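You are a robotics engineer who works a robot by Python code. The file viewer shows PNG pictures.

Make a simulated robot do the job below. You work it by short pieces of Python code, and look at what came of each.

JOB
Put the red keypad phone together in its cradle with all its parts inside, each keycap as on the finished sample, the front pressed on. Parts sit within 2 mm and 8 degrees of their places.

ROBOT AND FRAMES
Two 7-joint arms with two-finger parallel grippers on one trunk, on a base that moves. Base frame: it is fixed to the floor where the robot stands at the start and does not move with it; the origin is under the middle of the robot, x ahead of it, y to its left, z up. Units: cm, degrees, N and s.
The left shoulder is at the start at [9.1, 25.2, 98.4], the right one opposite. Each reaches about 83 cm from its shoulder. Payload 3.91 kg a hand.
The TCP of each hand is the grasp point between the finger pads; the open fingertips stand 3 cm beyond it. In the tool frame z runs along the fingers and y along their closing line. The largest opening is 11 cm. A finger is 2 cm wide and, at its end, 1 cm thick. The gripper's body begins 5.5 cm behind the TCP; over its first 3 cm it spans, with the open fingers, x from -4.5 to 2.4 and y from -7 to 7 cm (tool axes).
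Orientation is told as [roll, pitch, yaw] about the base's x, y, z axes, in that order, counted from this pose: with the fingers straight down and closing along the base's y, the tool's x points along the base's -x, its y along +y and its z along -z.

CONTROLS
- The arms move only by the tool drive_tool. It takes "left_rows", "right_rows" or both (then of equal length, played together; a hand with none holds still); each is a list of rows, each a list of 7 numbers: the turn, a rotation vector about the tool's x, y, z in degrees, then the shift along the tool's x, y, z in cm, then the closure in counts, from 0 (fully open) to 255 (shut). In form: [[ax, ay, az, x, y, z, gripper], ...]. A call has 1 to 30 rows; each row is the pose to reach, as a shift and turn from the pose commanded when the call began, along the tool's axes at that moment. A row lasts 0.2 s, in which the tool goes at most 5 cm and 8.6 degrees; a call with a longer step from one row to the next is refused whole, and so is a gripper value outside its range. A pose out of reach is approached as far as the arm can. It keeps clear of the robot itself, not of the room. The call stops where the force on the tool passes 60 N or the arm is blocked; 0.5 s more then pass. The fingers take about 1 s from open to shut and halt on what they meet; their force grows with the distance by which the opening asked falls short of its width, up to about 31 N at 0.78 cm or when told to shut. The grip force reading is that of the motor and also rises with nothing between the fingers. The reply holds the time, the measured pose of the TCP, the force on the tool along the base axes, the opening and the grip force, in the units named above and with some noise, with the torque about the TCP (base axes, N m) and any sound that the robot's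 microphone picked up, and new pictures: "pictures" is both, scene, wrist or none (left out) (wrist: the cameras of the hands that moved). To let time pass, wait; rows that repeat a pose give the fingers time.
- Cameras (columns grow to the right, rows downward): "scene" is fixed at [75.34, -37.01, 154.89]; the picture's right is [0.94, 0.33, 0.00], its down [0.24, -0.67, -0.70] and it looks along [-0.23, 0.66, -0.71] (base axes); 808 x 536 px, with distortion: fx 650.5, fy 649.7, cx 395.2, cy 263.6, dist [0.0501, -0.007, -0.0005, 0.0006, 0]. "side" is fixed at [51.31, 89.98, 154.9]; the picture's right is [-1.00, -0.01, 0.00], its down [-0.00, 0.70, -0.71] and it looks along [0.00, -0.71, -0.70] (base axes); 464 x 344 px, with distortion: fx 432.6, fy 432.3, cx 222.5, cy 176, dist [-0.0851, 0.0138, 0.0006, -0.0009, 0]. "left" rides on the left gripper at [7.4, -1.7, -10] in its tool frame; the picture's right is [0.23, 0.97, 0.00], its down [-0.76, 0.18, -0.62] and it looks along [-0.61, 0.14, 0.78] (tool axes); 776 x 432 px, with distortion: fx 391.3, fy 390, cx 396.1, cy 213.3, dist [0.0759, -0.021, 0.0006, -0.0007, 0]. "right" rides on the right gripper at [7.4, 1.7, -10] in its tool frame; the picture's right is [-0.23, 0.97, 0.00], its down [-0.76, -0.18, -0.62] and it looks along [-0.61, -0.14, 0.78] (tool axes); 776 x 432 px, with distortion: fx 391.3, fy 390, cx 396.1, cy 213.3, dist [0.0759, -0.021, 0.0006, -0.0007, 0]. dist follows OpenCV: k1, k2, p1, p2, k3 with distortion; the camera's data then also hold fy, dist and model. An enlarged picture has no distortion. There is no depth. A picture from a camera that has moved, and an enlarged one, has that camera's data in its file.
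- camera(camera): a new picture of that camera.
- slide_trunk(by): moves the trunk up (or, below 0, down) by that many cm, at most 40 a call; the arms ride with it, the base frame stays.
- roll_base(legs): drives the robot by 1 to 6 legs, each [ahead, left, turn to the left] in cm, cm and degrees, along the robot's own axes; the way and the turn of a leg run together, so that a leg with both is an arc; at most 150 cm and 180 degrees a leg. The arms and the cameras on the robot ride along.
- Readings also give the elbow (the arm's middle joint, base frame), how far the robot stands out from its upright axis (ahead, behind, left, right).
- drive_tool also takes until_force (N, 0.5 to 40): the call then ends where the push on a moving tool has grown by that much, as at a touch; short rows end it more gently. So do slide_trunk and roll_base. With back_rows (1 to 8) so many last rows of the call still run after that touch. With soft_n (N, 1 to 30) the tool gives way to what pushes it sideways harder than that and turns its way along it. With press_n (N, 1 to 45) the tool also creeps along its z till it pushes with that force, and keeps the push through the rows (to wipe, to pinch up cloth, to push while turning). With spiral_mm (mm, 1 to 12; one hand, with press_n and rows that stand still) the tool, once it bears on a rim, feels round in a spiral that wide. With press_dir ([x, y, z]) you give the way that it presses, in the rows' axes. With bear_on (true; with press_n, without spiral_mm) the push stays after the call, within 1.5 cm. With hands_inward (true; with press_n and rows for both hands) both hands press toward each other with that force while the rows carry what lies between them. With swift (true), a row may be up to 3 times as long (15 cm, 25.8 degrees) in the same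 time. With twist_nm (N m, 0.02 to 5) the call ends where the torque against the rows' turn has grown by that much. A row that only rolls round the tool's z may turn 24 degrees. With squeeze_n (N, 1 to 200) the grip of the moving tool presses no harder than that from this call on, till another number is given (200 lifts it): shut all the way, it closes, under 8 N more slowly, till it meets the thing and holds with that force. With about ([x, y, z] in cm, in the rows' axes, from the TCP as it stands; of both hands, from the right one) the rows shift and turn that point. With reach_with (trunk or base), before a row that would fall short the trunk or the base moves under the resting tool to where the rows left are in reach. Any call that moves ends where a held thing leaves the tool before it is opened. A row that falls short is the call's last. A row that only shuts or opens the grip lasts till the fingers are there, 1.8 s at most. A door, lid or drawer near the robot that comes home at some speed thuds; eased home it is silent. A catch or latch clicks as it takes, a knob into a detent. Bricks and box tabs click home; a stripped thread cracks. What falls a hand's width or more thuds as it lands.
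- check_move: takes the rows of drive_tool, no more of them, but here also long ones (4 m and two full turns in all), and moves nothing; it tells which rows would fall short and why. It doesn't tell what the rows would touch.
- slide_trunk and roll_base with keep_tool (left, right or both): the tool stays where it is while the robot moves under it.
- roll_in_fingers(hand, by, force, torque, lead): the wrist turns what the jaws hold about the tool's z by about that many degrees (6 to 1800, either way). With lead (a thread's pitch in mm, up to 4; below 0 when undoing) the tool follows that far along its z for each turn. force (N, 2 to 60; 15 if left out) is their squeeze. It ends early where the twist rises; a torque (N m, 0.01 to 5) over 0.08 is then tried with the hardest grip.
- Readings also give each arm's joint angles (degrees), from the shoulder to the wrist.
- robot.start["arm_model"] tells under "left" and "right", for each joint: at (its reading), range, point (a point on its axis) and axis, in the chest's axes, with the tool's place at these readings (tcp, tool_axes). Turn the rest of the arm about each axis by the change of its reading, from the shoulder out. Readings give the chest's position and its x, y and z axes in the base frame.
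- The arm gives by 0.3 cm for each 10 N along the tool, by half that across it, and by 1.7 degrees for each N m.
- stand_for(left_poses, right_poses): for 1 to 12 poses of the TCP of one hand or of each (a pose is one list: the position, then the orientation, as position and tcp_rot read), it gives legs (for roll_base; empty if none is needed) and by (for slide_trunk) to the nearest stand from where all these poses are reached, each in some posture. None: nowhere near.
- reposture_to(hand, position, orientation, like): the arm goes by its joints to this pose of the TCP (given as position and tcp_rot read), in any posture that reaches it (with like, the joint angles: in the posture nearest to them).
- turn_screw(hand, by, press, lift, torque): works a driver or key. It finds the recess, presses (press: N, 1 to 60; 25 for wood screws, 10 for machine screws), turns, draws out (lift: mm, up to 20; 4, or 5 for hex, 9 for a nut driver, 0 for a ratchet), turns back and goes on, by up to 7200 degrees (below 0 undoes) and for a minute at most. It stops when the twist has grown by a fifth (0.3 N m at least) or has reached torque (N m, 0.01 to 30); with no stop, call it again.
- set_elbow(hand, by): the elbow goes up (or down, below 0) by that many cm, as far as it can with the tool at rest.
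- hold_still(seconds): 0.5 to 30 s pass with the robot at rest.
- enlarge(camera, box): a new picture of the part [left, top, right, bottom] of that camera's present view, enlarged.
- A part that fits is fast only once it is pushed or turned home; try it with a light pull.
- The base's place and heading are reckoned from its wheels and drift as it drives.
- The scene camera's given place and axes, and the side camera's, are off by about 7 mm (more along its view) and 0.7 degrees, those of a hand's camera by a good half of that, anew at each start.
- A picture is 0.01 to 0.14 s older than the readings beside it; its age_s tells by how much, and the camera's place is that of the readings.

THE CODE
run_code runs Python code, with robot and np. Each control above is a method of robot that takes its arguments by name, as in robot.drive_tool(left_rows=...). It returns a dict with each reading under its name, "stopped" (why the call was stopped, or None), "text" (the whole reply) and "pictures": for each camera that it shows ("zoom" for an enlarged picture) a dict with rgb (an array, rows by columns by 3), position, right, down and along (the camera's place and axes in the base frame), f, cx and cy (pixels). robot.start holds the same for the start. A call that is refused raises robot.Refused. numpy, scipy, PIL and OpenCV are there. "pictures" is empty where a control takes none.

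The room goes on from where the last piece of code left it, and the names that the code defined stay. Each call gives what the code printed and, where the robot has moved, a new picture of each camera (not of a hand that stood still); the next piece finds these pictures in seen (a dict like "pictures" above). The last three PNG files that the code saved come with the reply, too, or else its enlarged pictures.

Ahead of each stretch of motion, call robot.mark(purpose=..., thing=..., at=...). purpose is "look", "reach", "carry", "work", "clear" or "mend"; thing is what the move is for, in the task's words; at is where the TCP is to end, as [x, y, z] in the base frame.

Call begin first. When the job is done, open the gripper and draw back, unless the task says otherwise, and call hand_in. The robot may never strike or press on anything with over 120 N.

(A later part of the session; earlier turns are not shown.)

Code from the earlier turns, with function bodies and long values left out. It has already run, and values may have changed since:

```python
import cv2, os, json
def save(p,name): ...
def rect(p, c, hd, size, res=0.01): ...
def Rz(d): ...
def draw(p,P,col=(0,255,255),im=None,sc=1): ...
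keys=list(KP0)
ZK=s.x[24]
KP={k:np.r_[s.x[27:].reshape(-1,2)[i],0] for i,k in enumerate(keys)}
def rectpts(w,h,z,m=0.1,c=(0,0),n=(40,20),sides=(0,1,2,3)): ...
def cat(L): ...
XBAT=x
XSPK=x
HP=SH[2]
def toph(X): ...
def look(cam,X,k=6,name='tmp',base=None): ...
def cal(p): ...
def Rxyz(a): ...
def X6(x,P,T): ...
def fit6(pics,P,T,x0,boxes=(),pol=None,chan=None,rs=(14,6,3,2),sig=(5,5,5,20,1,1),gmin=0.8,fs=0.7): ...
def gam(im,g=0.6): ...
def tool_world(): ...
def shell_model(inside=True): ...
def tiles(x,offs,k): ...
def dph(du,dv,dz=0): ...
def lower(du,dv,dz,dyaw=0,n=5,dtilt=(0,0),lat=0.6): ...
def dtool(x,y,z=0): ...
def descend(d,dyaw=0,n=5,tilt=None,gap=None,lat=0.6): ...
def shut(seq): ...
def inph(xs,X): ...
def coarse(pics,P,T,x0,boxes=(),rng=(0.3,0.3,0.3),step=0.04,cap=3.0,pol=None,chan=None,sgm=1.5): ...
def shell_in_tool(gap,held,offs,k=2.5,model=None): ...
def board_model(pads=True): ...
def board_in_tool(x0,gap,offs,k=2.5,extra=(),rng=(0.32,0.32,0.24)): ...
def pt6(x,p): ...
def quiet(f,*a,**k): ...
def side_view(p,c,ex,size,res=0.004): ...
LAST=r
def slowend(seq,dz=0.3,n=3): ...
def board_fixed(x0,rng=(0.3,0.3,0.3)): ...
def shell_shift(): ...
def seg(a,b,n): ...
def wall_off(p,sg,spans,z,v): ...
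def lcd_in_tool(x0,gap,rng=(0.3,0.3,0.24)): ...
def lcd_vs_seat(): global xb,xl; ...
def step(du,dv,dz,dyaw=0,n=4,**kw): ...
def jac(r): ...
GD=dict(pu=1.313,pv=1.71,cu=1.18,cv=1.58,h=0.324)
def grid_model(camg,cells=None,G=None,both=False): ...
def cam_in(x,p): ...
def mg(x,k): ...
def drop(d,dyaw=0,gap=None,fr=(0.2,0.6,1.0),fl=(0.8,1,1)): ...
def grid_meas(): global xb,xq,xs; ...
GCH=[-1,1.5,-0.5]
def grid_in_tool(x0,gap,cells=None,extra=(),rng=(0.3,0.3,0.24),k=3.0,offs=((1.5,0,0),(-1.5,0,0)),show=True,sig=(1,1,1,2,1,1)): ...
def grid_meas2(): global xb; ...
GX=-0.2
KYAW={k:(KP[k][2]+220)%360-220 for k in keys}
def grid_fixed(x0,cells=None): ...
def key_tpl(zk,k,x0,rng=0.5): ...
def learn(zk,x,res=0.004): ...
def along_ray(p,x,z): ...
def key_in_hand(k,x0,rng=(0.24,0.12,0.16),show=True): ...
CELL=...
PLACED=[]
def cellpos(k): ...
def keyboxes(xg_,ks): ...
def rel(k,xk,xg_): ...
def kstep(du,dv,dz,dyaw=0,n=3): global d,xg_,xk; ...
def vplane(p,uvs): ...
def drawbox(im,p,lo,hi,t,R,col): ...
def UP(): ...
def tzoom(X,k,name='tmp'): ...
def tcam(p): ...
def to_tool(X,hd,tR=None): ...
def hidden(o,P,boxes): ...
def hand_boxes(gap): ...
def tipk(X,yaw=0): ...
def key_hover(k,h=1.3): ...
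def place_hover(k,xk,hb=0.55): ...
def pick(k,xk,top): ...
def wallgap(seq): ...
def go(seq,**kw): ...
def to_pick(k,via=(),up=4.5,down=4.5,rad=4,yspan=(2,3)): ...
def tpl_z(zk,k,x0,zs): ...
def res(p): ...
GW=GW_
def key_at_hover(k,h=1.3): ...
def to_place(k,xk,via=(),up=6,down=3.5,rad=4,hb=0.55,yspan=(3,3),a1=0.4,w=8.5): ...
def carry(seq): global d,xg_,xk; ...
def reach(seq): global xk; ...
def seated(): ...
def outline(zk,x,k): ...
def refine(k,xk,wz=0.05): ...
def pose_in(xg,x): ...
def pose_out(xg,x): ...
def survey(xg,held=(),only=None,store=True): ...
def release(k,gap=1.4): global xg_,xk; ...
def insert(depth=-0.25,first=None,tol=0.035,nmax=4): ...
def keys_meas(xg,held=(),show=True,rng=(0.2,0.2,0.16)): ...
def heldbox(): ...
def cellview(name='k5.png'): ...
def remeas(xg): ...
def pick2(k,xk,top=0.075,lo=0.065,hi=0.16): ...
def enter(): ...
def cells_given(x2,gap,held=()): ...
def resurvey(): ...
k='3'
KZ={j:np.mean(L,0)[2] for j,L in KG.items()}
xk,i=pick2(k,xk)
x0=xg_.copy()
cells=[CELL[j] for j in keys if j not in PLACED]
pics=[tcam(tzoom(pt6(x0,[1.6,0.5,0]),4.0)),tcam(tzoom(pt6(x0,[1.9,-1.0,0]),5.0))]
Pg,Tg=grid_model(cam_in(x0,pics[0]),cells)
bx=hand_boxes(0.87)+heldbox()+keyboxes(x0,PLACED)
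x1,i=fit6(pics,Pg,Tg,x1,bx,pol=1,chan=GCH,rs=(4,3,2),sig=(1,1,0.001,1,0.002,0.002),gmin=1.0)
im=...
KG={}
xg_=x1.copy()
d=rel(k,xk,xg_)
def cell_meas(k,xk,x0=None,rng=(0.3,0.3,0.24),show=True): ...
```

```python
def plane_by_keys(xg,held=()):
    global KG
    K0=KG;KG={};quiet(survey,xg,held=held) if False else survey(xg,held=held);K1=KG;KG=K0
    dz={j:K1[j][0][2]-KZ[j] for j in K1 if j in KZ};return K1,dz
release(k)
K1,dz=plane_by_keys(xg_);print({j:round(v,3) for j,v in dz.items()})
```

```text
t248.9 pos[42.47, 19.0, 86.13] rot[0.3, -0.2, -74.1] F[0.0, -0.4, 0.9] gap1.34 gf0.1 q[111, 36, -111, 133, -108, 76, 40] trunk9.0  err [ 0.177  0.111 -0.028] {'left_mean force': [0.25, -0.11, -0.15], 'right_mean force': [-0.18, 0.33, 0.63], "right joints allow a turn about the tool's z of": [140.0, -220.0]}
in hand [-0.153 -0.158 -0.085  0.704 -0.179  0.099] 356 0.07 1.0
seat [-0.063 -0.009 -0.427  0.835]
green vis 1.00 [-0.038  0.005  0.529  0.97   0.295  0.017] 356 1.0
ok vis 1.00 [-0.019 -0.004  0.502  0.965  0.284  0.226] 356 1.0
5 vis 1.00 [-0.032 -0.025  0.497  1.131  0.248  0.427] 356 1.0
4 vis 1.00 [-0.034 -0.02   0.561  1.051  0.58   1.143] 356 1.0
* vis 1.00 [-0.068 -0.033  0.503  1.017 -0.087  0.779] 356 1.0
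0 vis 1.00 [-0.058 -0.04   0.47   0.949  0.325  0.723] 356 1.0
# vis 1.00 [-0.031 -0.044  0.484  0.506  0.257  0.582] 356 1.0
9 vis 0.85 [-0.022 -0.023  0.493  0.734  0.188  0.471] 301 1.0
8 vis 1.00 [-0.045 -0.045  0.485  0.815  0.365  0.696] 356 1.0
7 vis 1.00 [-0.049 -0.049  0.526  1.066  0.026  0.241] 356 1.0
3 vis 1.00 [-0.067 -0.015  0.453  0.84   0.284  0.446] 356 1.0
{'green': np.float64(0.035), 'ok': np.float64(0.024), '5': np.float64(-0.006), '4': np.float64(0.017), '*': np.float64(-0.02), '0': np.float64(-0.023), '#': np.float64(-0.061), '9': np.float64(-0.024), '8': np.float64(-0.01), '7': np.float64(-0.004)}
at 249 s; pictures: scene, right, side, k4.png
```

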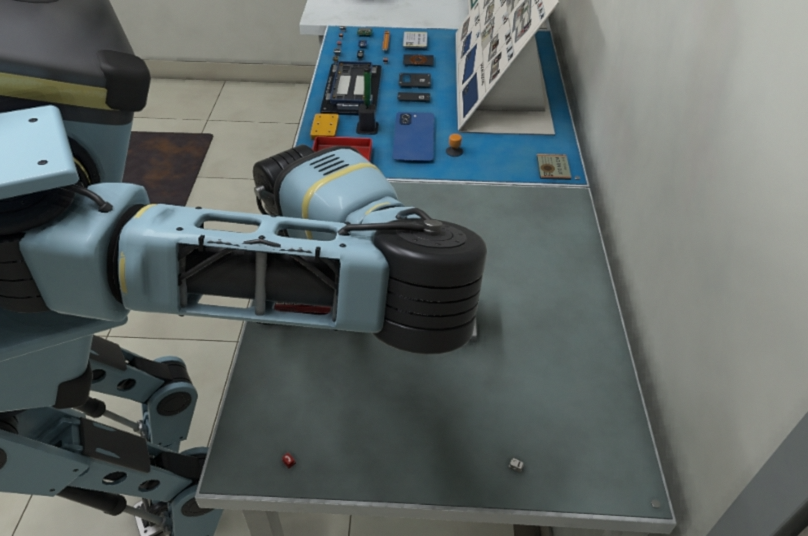

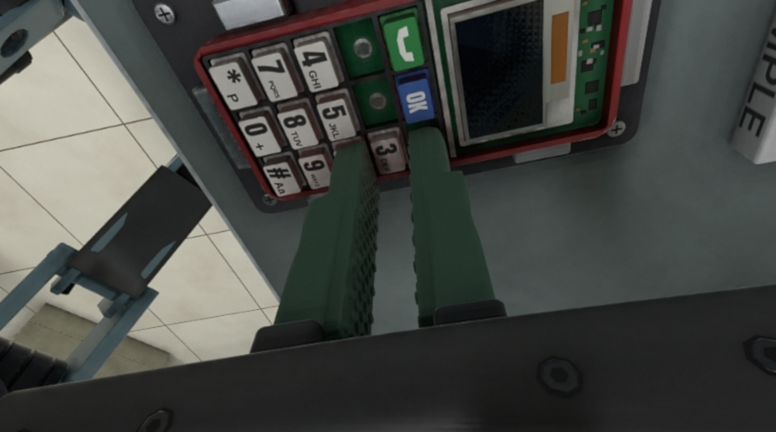

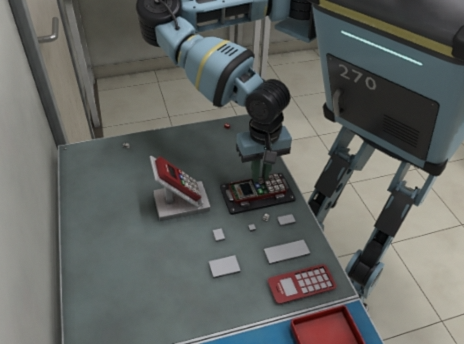

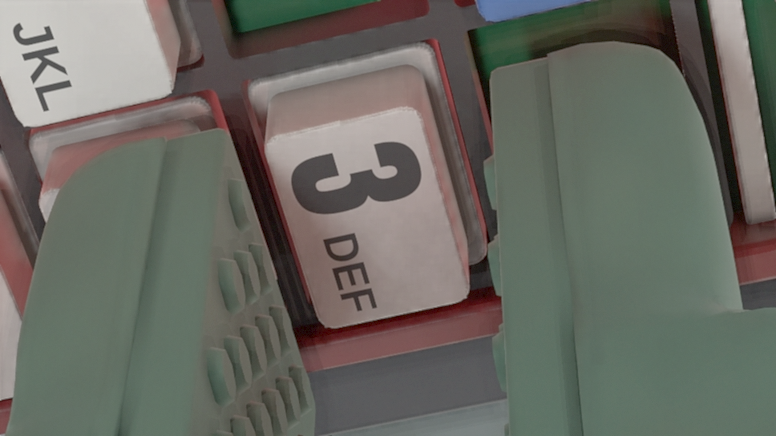

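```python
KG=K1;KZ['3']=0.455
print(XBAT,toph(XBAT[:3]) if len(XBAT)>2 else None, XSPK)
X2=np.r_[KP['2'][:2],ZK]
b=cal(look('side',X2));tv=rect(b,np.r_[X2[:2],80.95],HP,(12,9),0.0125);tv=gam(np.ascontiguousarray(tv).astype(np.uint8))
def topx(X): q=Rz(-HP)@(np.asarray(X)-X2);return (int(round(480+q[0]/0.0125)),int(round(360-q[1]/0.0125)))
for gp,col in[(1.0,(255,255,0)),(0.8,(255,0,0))]:
    for sg in(-1,1):
        Cn=[X2+Rz(KYAW['2'])@[a-GX,sg*b_,0] for a,b_ in[(-1,gp),(1,gp),(1,gp+1.0),(-1,gp+1.0)]]
        cv2.polylines(tv,[np.array([topx(c) for c in Cn])],True,col,1)
save(tv,'k5.png')
```

```text
[ 73.154  20.625 105.341  80.68    4.993   3.365] [ 28.728  -8.873 105.341] [77.866 31.294 80.69   0.743]
at 249 s; pictures: k5.png
```

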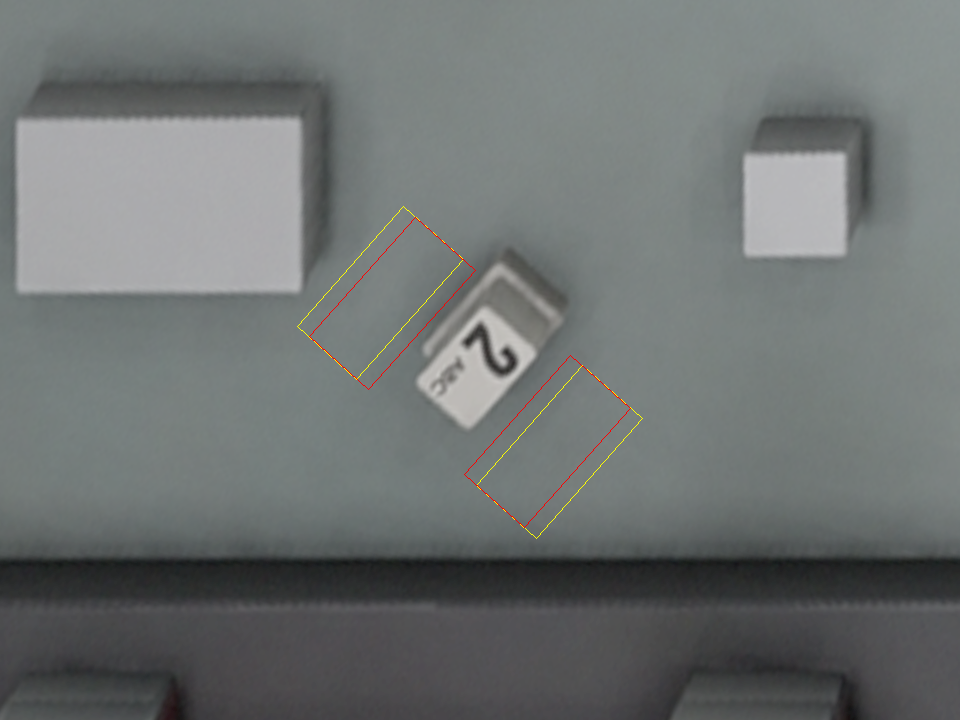

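```python
k='2';seq=to_pick(k,up=2.5,down=3.3,rad=2.5,yspan=(1.5,1.5));print(len(seq),np.array([np.r_[toph(s[0]),s[1],s[3]] for s in seq]).round(1))
reach(seq);xk0=xk.copy();xk=refine(k,xk,0.04)
```

```text
9 [[  -1.4   -2.    86.9  -74.1  222.5]
 [  -1.3   -1.4   88.2  -77.1  222.5]
 [  -0.9    0.6   88.7  -85.2  220. ]
 [  -0.5    2.6   88.7  -93.3  216.5]
 [  -0.1    4.6   88.7 -101.4  213.1]
 [   0.3    6.5   88.2 -109.4  209.7]
 [   0.4    7.3   86.8 -115.7  208.6]
 [   0.4    7.3   85.8 -115.7  208.6]
 [   0.4    7.3   85.3 -115.7  208.6]]
t251.2 pos[41.59, 28.38, 85.19] rot[-0.2, -0.2, -115.5] F[-0.2, -0.6, -0.2] gap1.93 gf0.0 q[108, 23, -105, 115, -103, 77, 75] trunk9.0  err [ 0.12   0.025 -0.16 ] {"right joints allow a turn about the tool's z of": [100.0, -250.0]}
2 tpl 0.971 [-0.052 -0.128 -1.218  0.016] z cmd/read/(map)/scale [-1.3, -1.1, -1.26]
outline z -1.448 inl 0.96 diff [-0.015 -0.019 -0.338]
at 251 s; pictures: scene, right, side, k1.png
```

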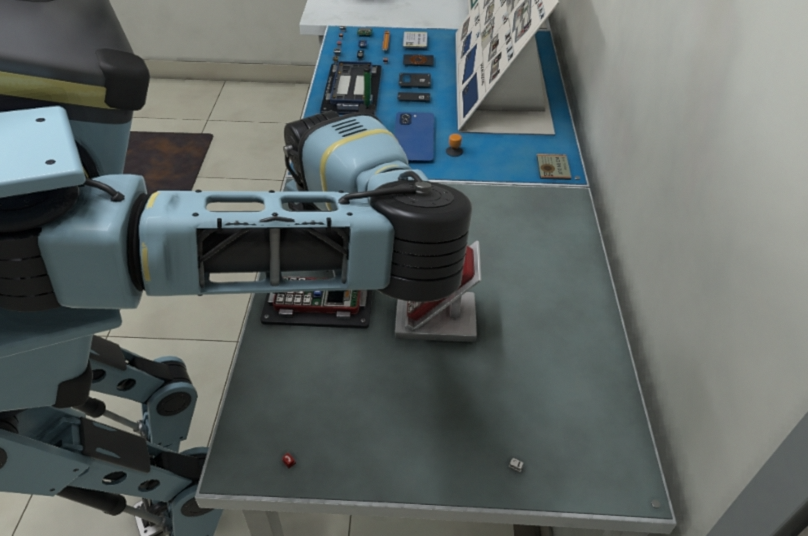

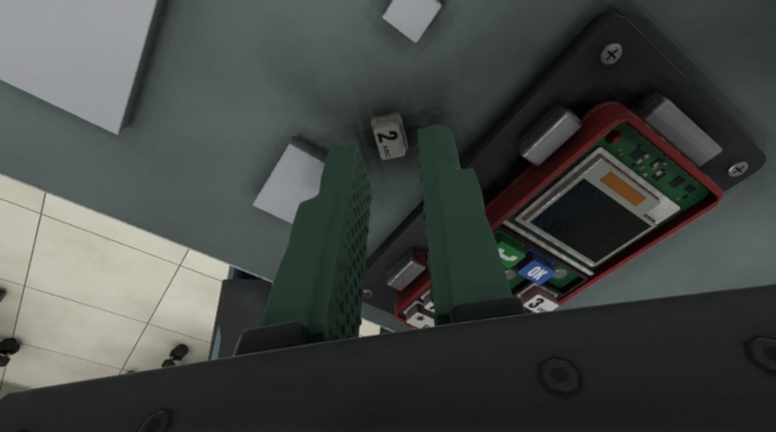

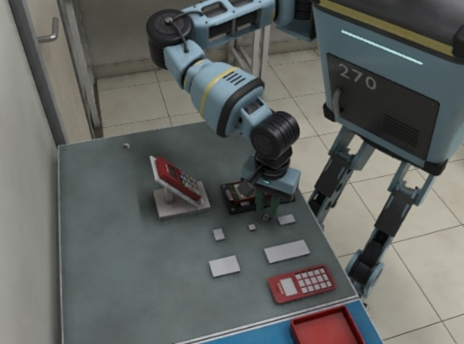

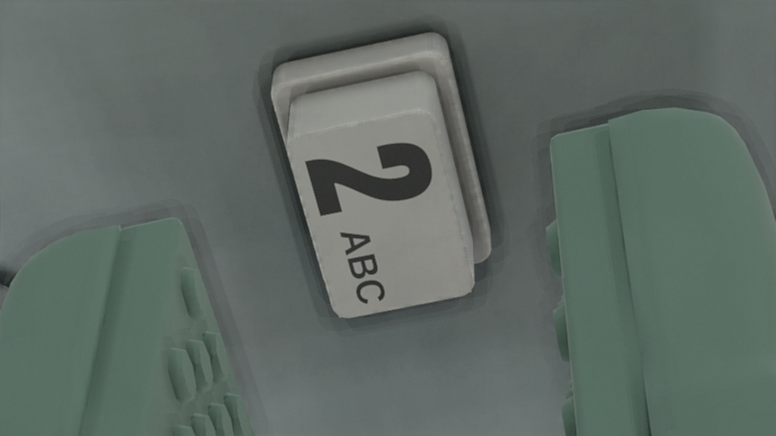

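```python
xk,i=pick2(k,xk)
OFFK=(-0.23,-0.02,0)
seq=to_place(k,xk,(),up=5.3,down=2.2,rad=2.2,hb=0.6,yspan=(3,1.2));print(len(seq),np.array([np.r_[toph(s[0]),s[1]] for s in seq]).round(1))
i=carry(seq);cellview()
```

```text
t252.4 pos[41.32, 28.27, 83.94] rot[-0.1, -0.3, -115.5] F[-0.3, -0.4, 0.0] gap1.58 gf0.1 q[106, 23, -106, 114, -104, 76, 75] trunk9.0  err [ 0.03  -0.006 -0.116] {"right joints allow a turn about the tool's z of": [100.0, -250.0]}
in hand [-0.258  0.048  0.106  0.027  0.014  0.082] 356 0.04 1.0
t253.4 pos[41.31, 28.26, 83.94] rot[-0.1, -0.2, -115.5] F[-0.2, 0.1, 1.0] gap0.82 gf17.7 q[106, 23, -106, 114, -104, 76, 75] trunk9.0  err [ 0.02  -0.016 -0.116] {'left_mean force': [-0.36, 0.01, 0.17], 'right_mean force': [0.11, 0.13, -0.11], "right joints allow a turn about the tool's z of": [100.0, -250.0]}
in hand [-0.267  0.01   0.131  0.663 -2.987  0.084] 325 0.06 1.0
10 [[   0.2    7.3   84.8 -115.7]
 [   0.2    7.3   86.4 -115.7]
 [   0.2    7.1   88.4 -109.9]
 [  -0.2    5.4   89.3 -101.5]
 [  -0.6    3.5   89.3  -93.1]
 [  -1.     1.7   89.2  -85.2]
 [  -1.3    0.3   88.8  -78.9]
 [  -1.4   -0.3   88.   -75. ]
 [  -1.4   -0.4   87.3  -75. ]
 [  -1.4   -0.4   87.   -75. ]]
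t255.8 pos[42.0, 20.44, 86.93] rot[-0.1, 0.0, -74.9] F[1.1, 1.0, -0.5] gap0.82 gf17.3 q[111, 34, -108, 131, -106, 77, 40] trunk9.0  err [ 0.187  0.033 -0.022] {"right joints allow a turn about the tool's z of": [150.0, -220.0]}
in hand [-0.27   0.01   0.132  0.648 -2.746  0.086] 325 0.08 1.0
  by keys [-0.03  -0.033  0.522 -0.271] 2413 1.0 by cells [ 0.01  -0.048  0.522 -0.278] 54 0.72
REL [-0.03  -0.033  0.522 -0.271]
at 256 s; pictures: scene, right, side, k1.png, k2.png, k5.png
```

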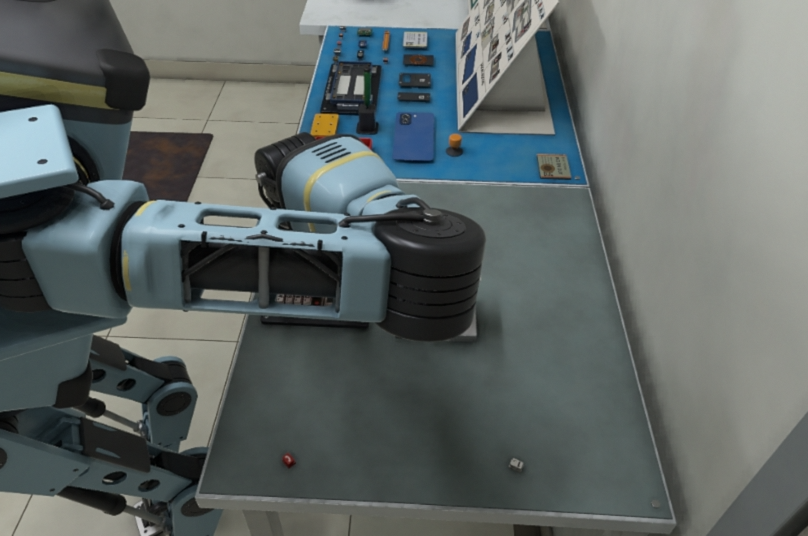

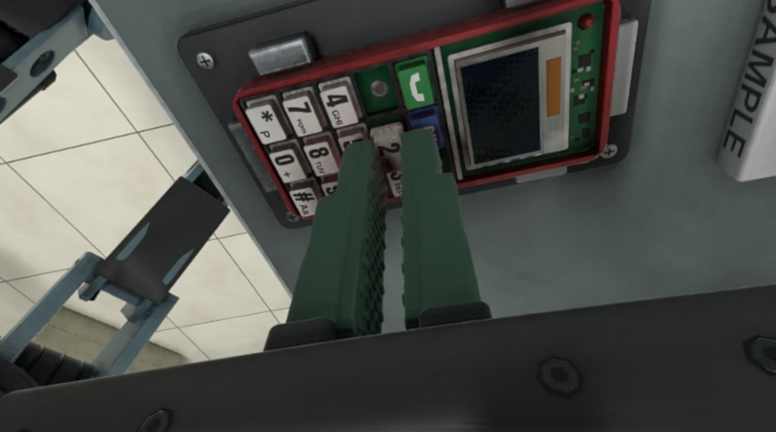

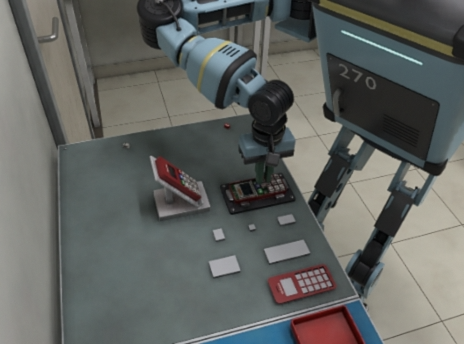

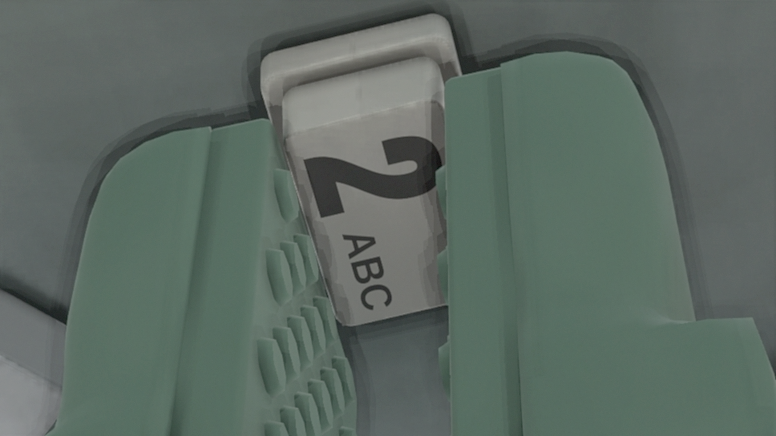

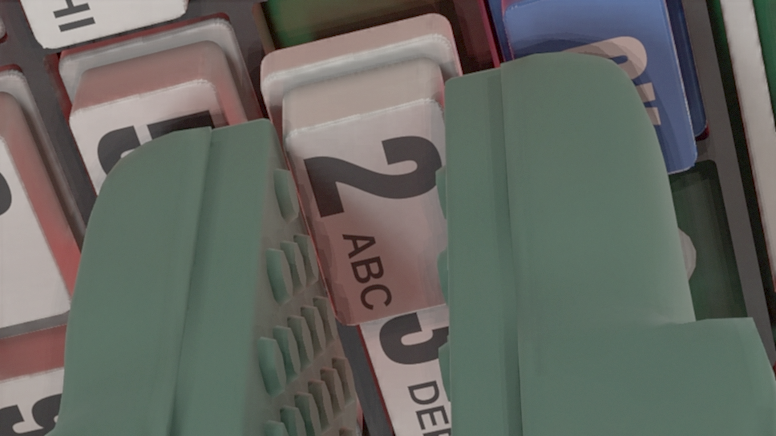

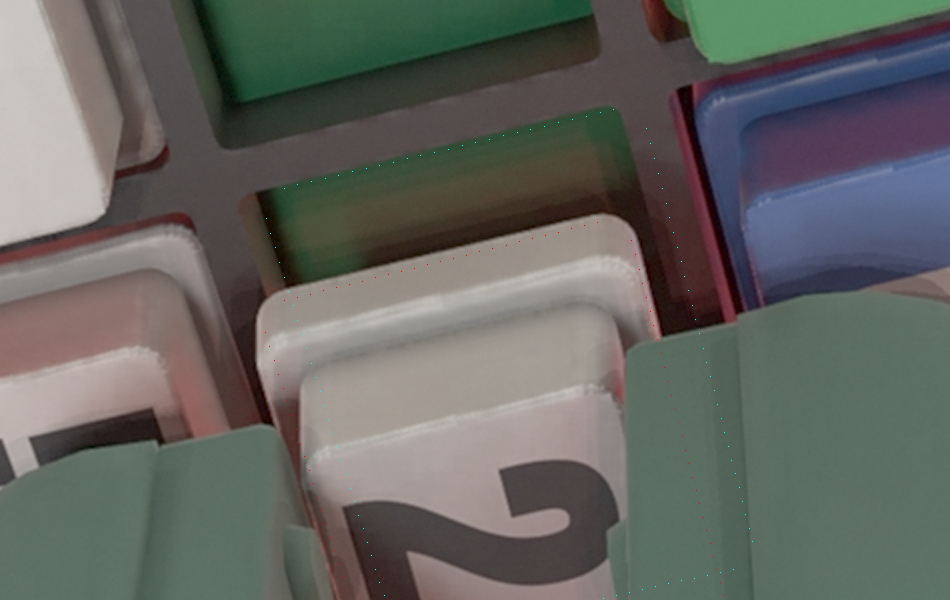

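```python
def cell_top(x2,held=(),name='k6.png',rng=0.1):
    cells=[CELL[j] for j in keys if j not in PLACED];c=cellpos(k)
    pics=[tcam(tzoom(pt6(x2,c+[0,0.6,0]),6.0))]
    if CELL[k][1]<1 and (CELL[k][0],CELL[k][1]+1) in cells: pics.append(tcam(tzoom(pt6(x2,c+[0,1.9,0]),6.0)))
    P_,T_=cat([rectpts(GD['cu'],GD['cv'],0,0.1,c=np.array(c_)*[1.313,1.71],n=(25,35)) for c_ in cells])
    bx=hand_boxes(LAST['right_finger_gap']+0.03)+list(held)+[((lo[0]+.04,lo[1]+.04,lo[2]),(hi[0]-.04,hi[1]-.04,hi[2]-0.04)) for lo,hi in keyboxes(x2,PLACED)]
    ch=[0,1,-1];x1=coarse(pics,P_,T_,x2,bx,rng=(rng,rng,0),step=0.01,pol=1,chan=ch,cap=1.0)
    x1,i=fit6(pics,P_,T_,x1,bx,pol=1,chan=ch,rs=(3,2,2),sig=(1,1,0.001,0.1,0.002,0.002),gmin=0.5)
    save(np.vstack([draw(p,i['m'](x1,n_)[0],im=cv2.resize(gam(p['rgb']),None,fx=1.5,fy=1.5,interpolation=cv2.INTER_CUBIC),sc=1.5) for n_,p in enumerate(i['pics'])]),name)
    print('cell top',pose_in(x2,x1)[:4],i['n'],i['N'],round(i['inl'],2),round(i['med'],2),'REL',rel(k,xk,x1));return x1,i
x1,i=cell_top(xg_,heldbox())
```

```text
cell top [-0.057  0.001  0.     0.568] 263 266 0.74 0.4 REL [ 0.026 -0.047  0.522 -0.839]
at 256 s; pictures: k6.png
```

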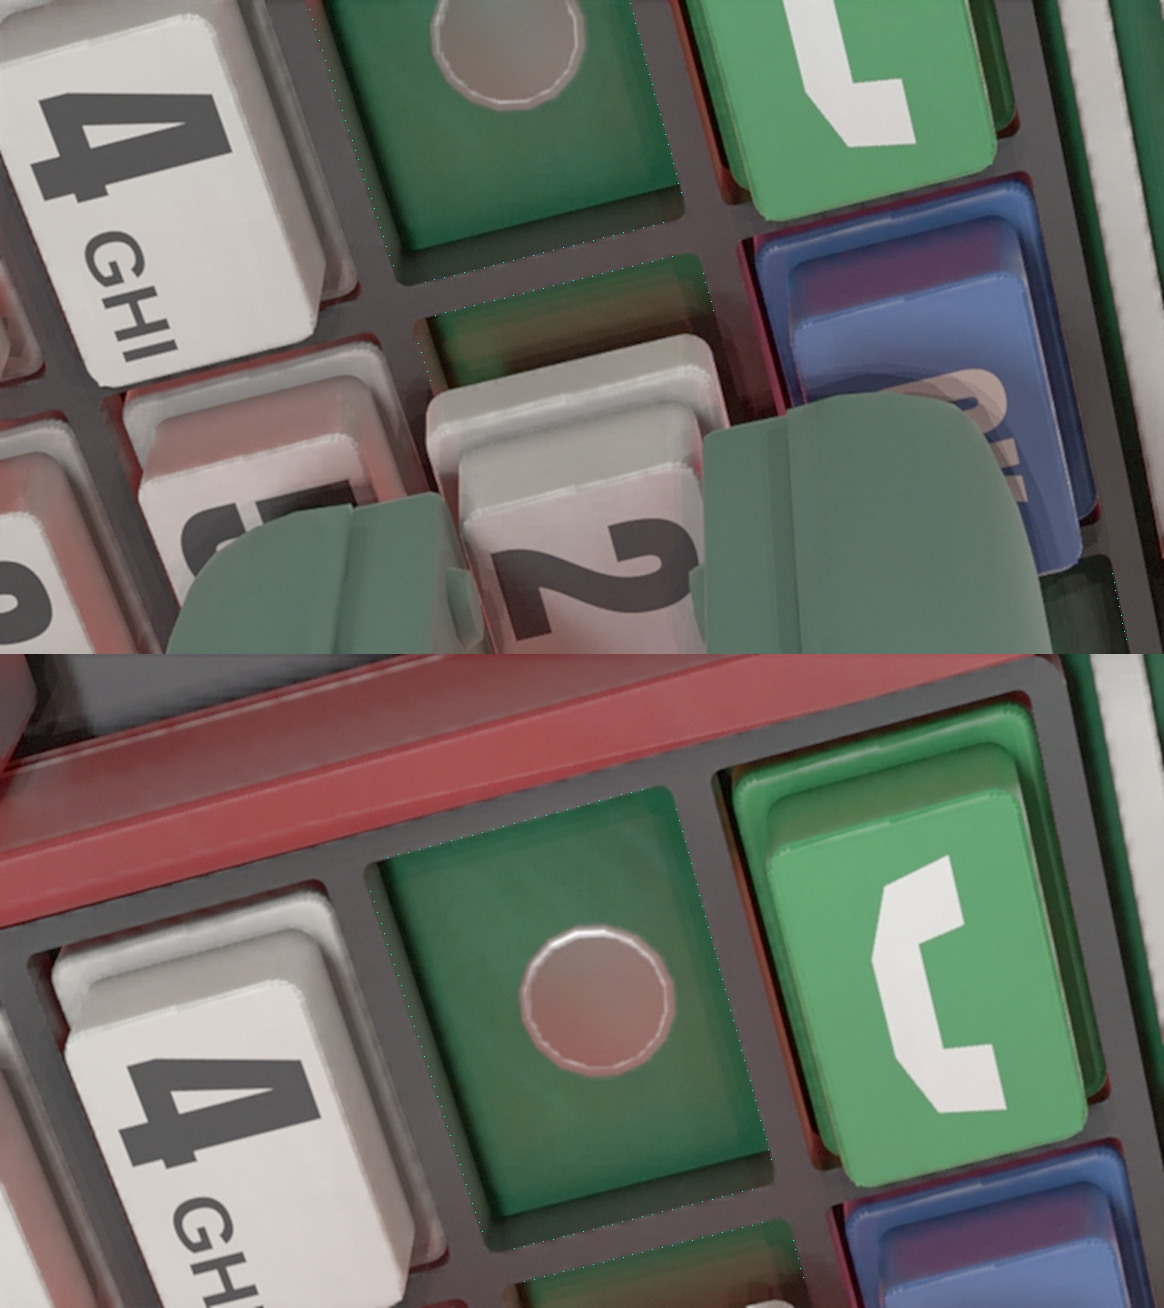

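```python
def rebase(x2,x1):
    dl=pose_in(x1,x2)
    for j in KG: KG[j]=[pose_out(dl,np.mean(KG[j],0))]
rebase(xg_,x1);xg_=x1.copy();d=rel(k,xk,xg_)
def cell_meas(k,xk,x0=None,rng=(0.3,0.3,0.24),show=True):
    x0=to_tool(GW[:3],GW[3]) if x0 is None else x0
    held=[((xk[0]-0.78,-0.57,xk[2]-0.92),(xk[0]+0.78,0.57,xk[2]+0.02))]
    x2,i2=keys_meas(x0,held,show=False,rng=rng);print('  by keys',rel(k,xk,x2),i2['n'],round(i2['inl'],2))
    try: cell_top(x2,held)
    except Exception as e: print('no cell fit',e)
    return x2,i2
kstep(-0.015,0.02,-0.38,0.5);cellview()
```

```text
by keys [ 0.045 -0.035  0.131 -0.355] 2445 1.0
cell top [-0.006 -0.003  0.     0.029] 250 249 0.77 0.32 REL [ 0.051 -0.033  0.131 -0.385]
cmd [-0.015  0.02  -0.38   0.5  ] REL [ 0.045 -0.035  0.131 -0.355] F [-0.946  0.689  0.8  ] key [-0.269  0.01   0.131  0.653 -2.736  0.079] 1.0 grid 2445 1.0 [-0.567  0.131]
at 257 s; pictures: scene, right, side, k6.png, k3.png, k5.png
```

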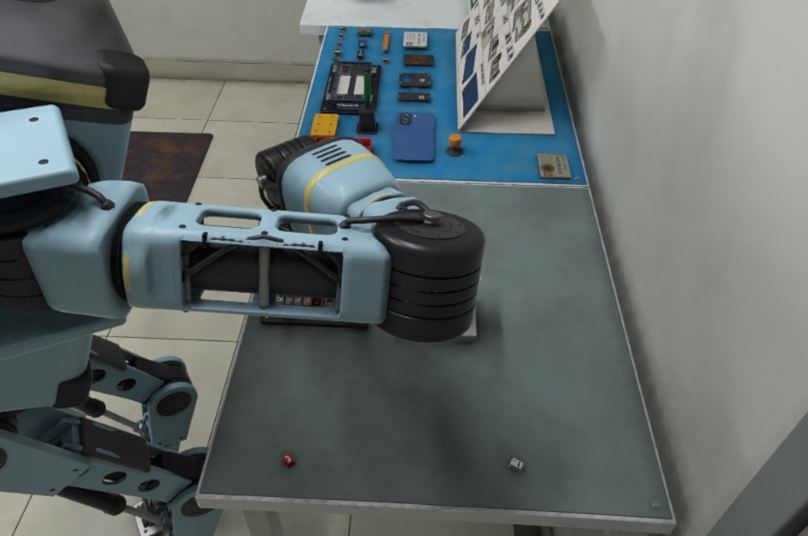

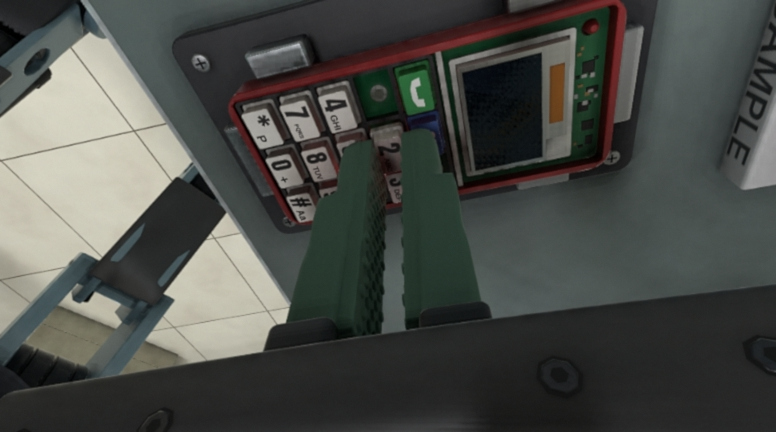

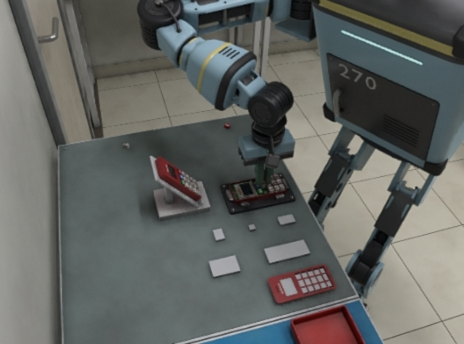

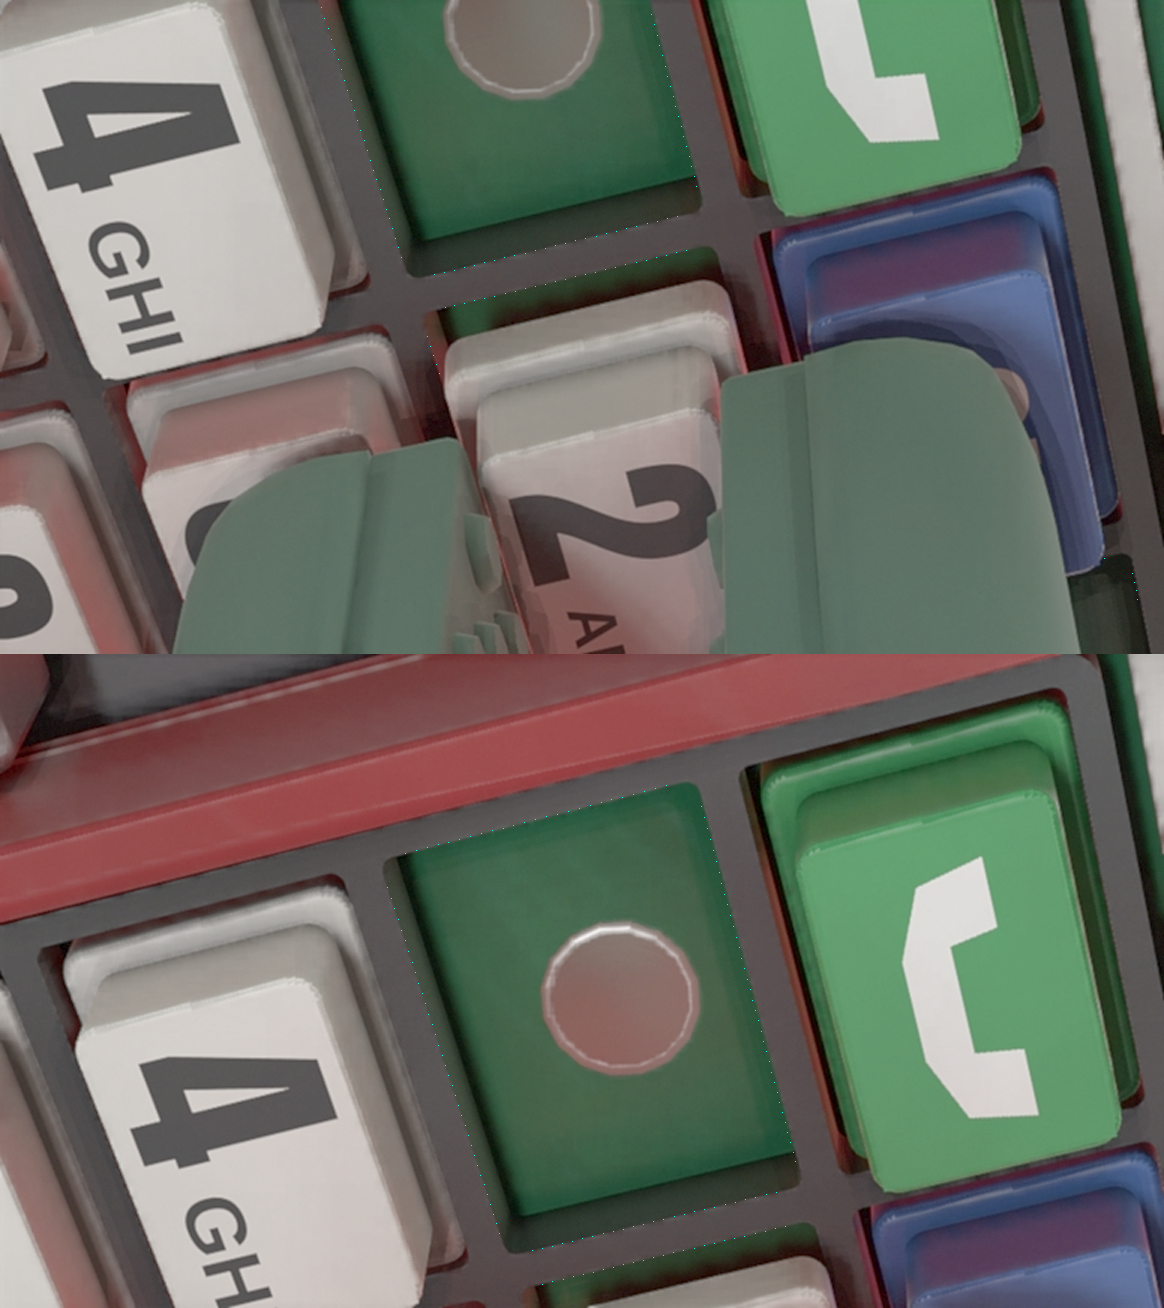

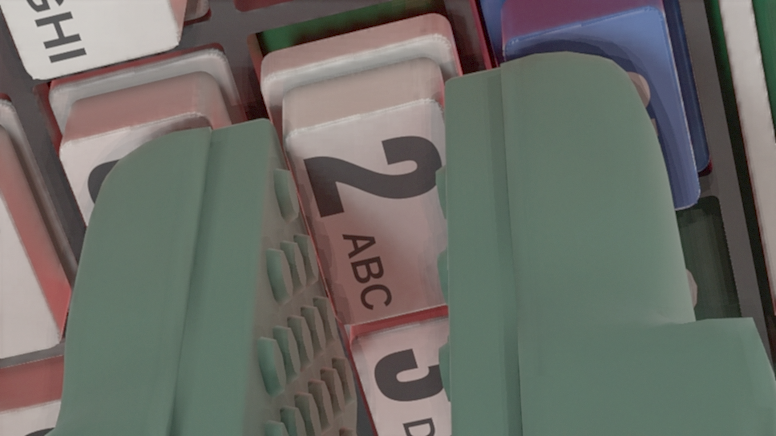

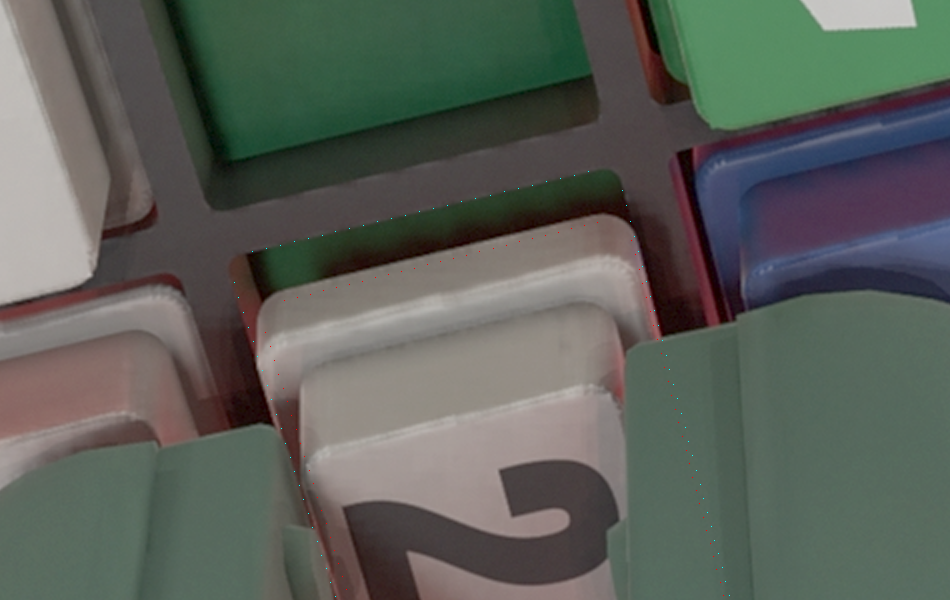

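```python
kstep(-0.03,0.015,-0.255,0,n=5)
```

```text
by keys [-0.056  0.027 -0.07  -0.28 ] 2337 0.97
cell top [-0.007 -0.006  0.     0.041] 198 199 0.72 0.43 REL [-0.048  0.032 -0.071 -0.321]
cmd [-0.03   0.015 -0.255  0.   ] REL [-0.056  0.027 -0.07  -0.28 ] F [ 0.37  -0.523  0.4  ] key [-0.269  0.009  0.132  0.652 -2.566  0.067] 1.0 grid 2337 0.97 [-0.699  0.13 ]
at 258 s; pictures: scene, side, k6.png, k3.png
```

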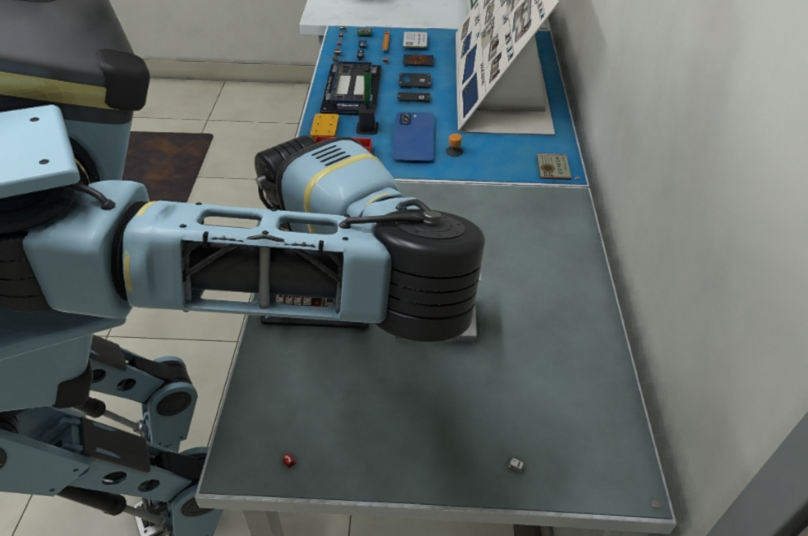

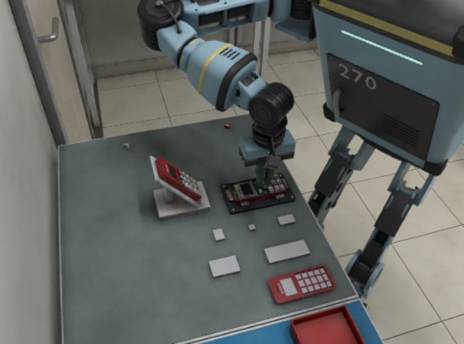

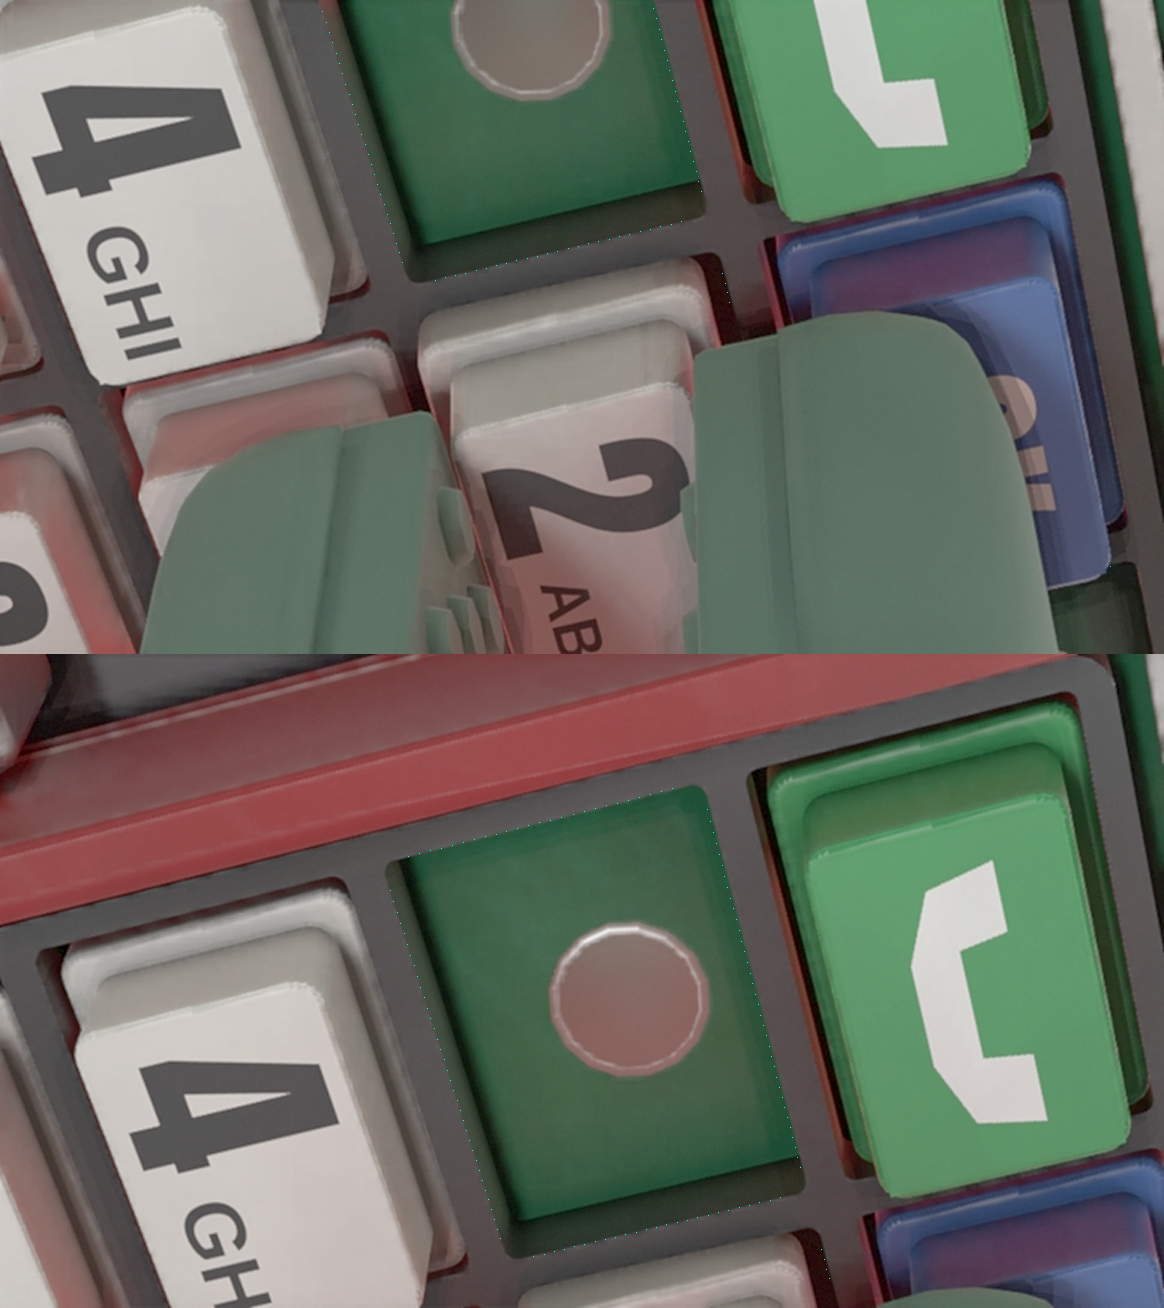

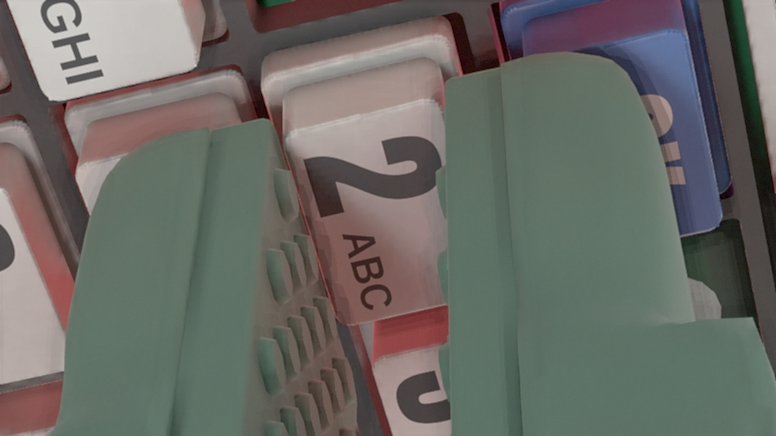

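```python
kstep(0.012,-0.005,-0.05,0,n=2)
```

```text
by keys [-0.017  0.007 -0.14  -0.228] 2342 0.96
cell top [-0.01 -0.01  0.    0.03] 198 193 0.72 0.34 REL [-0.007  0.016 -0.14  -0.258]
cmd [ 0.012 -0.005 -0.05   0.   ] REL [-0.017  0.007 -0.14  -0.228] F [ 0.137 -0.248  0.6  ] key [-0.269  0.009  0.132  0.655 -2.475  0.016] 1.0 grid 2342 0.96 [-0.649  0.254]
at 259 s; pictures: scene, side, k6.png, k3.png
```

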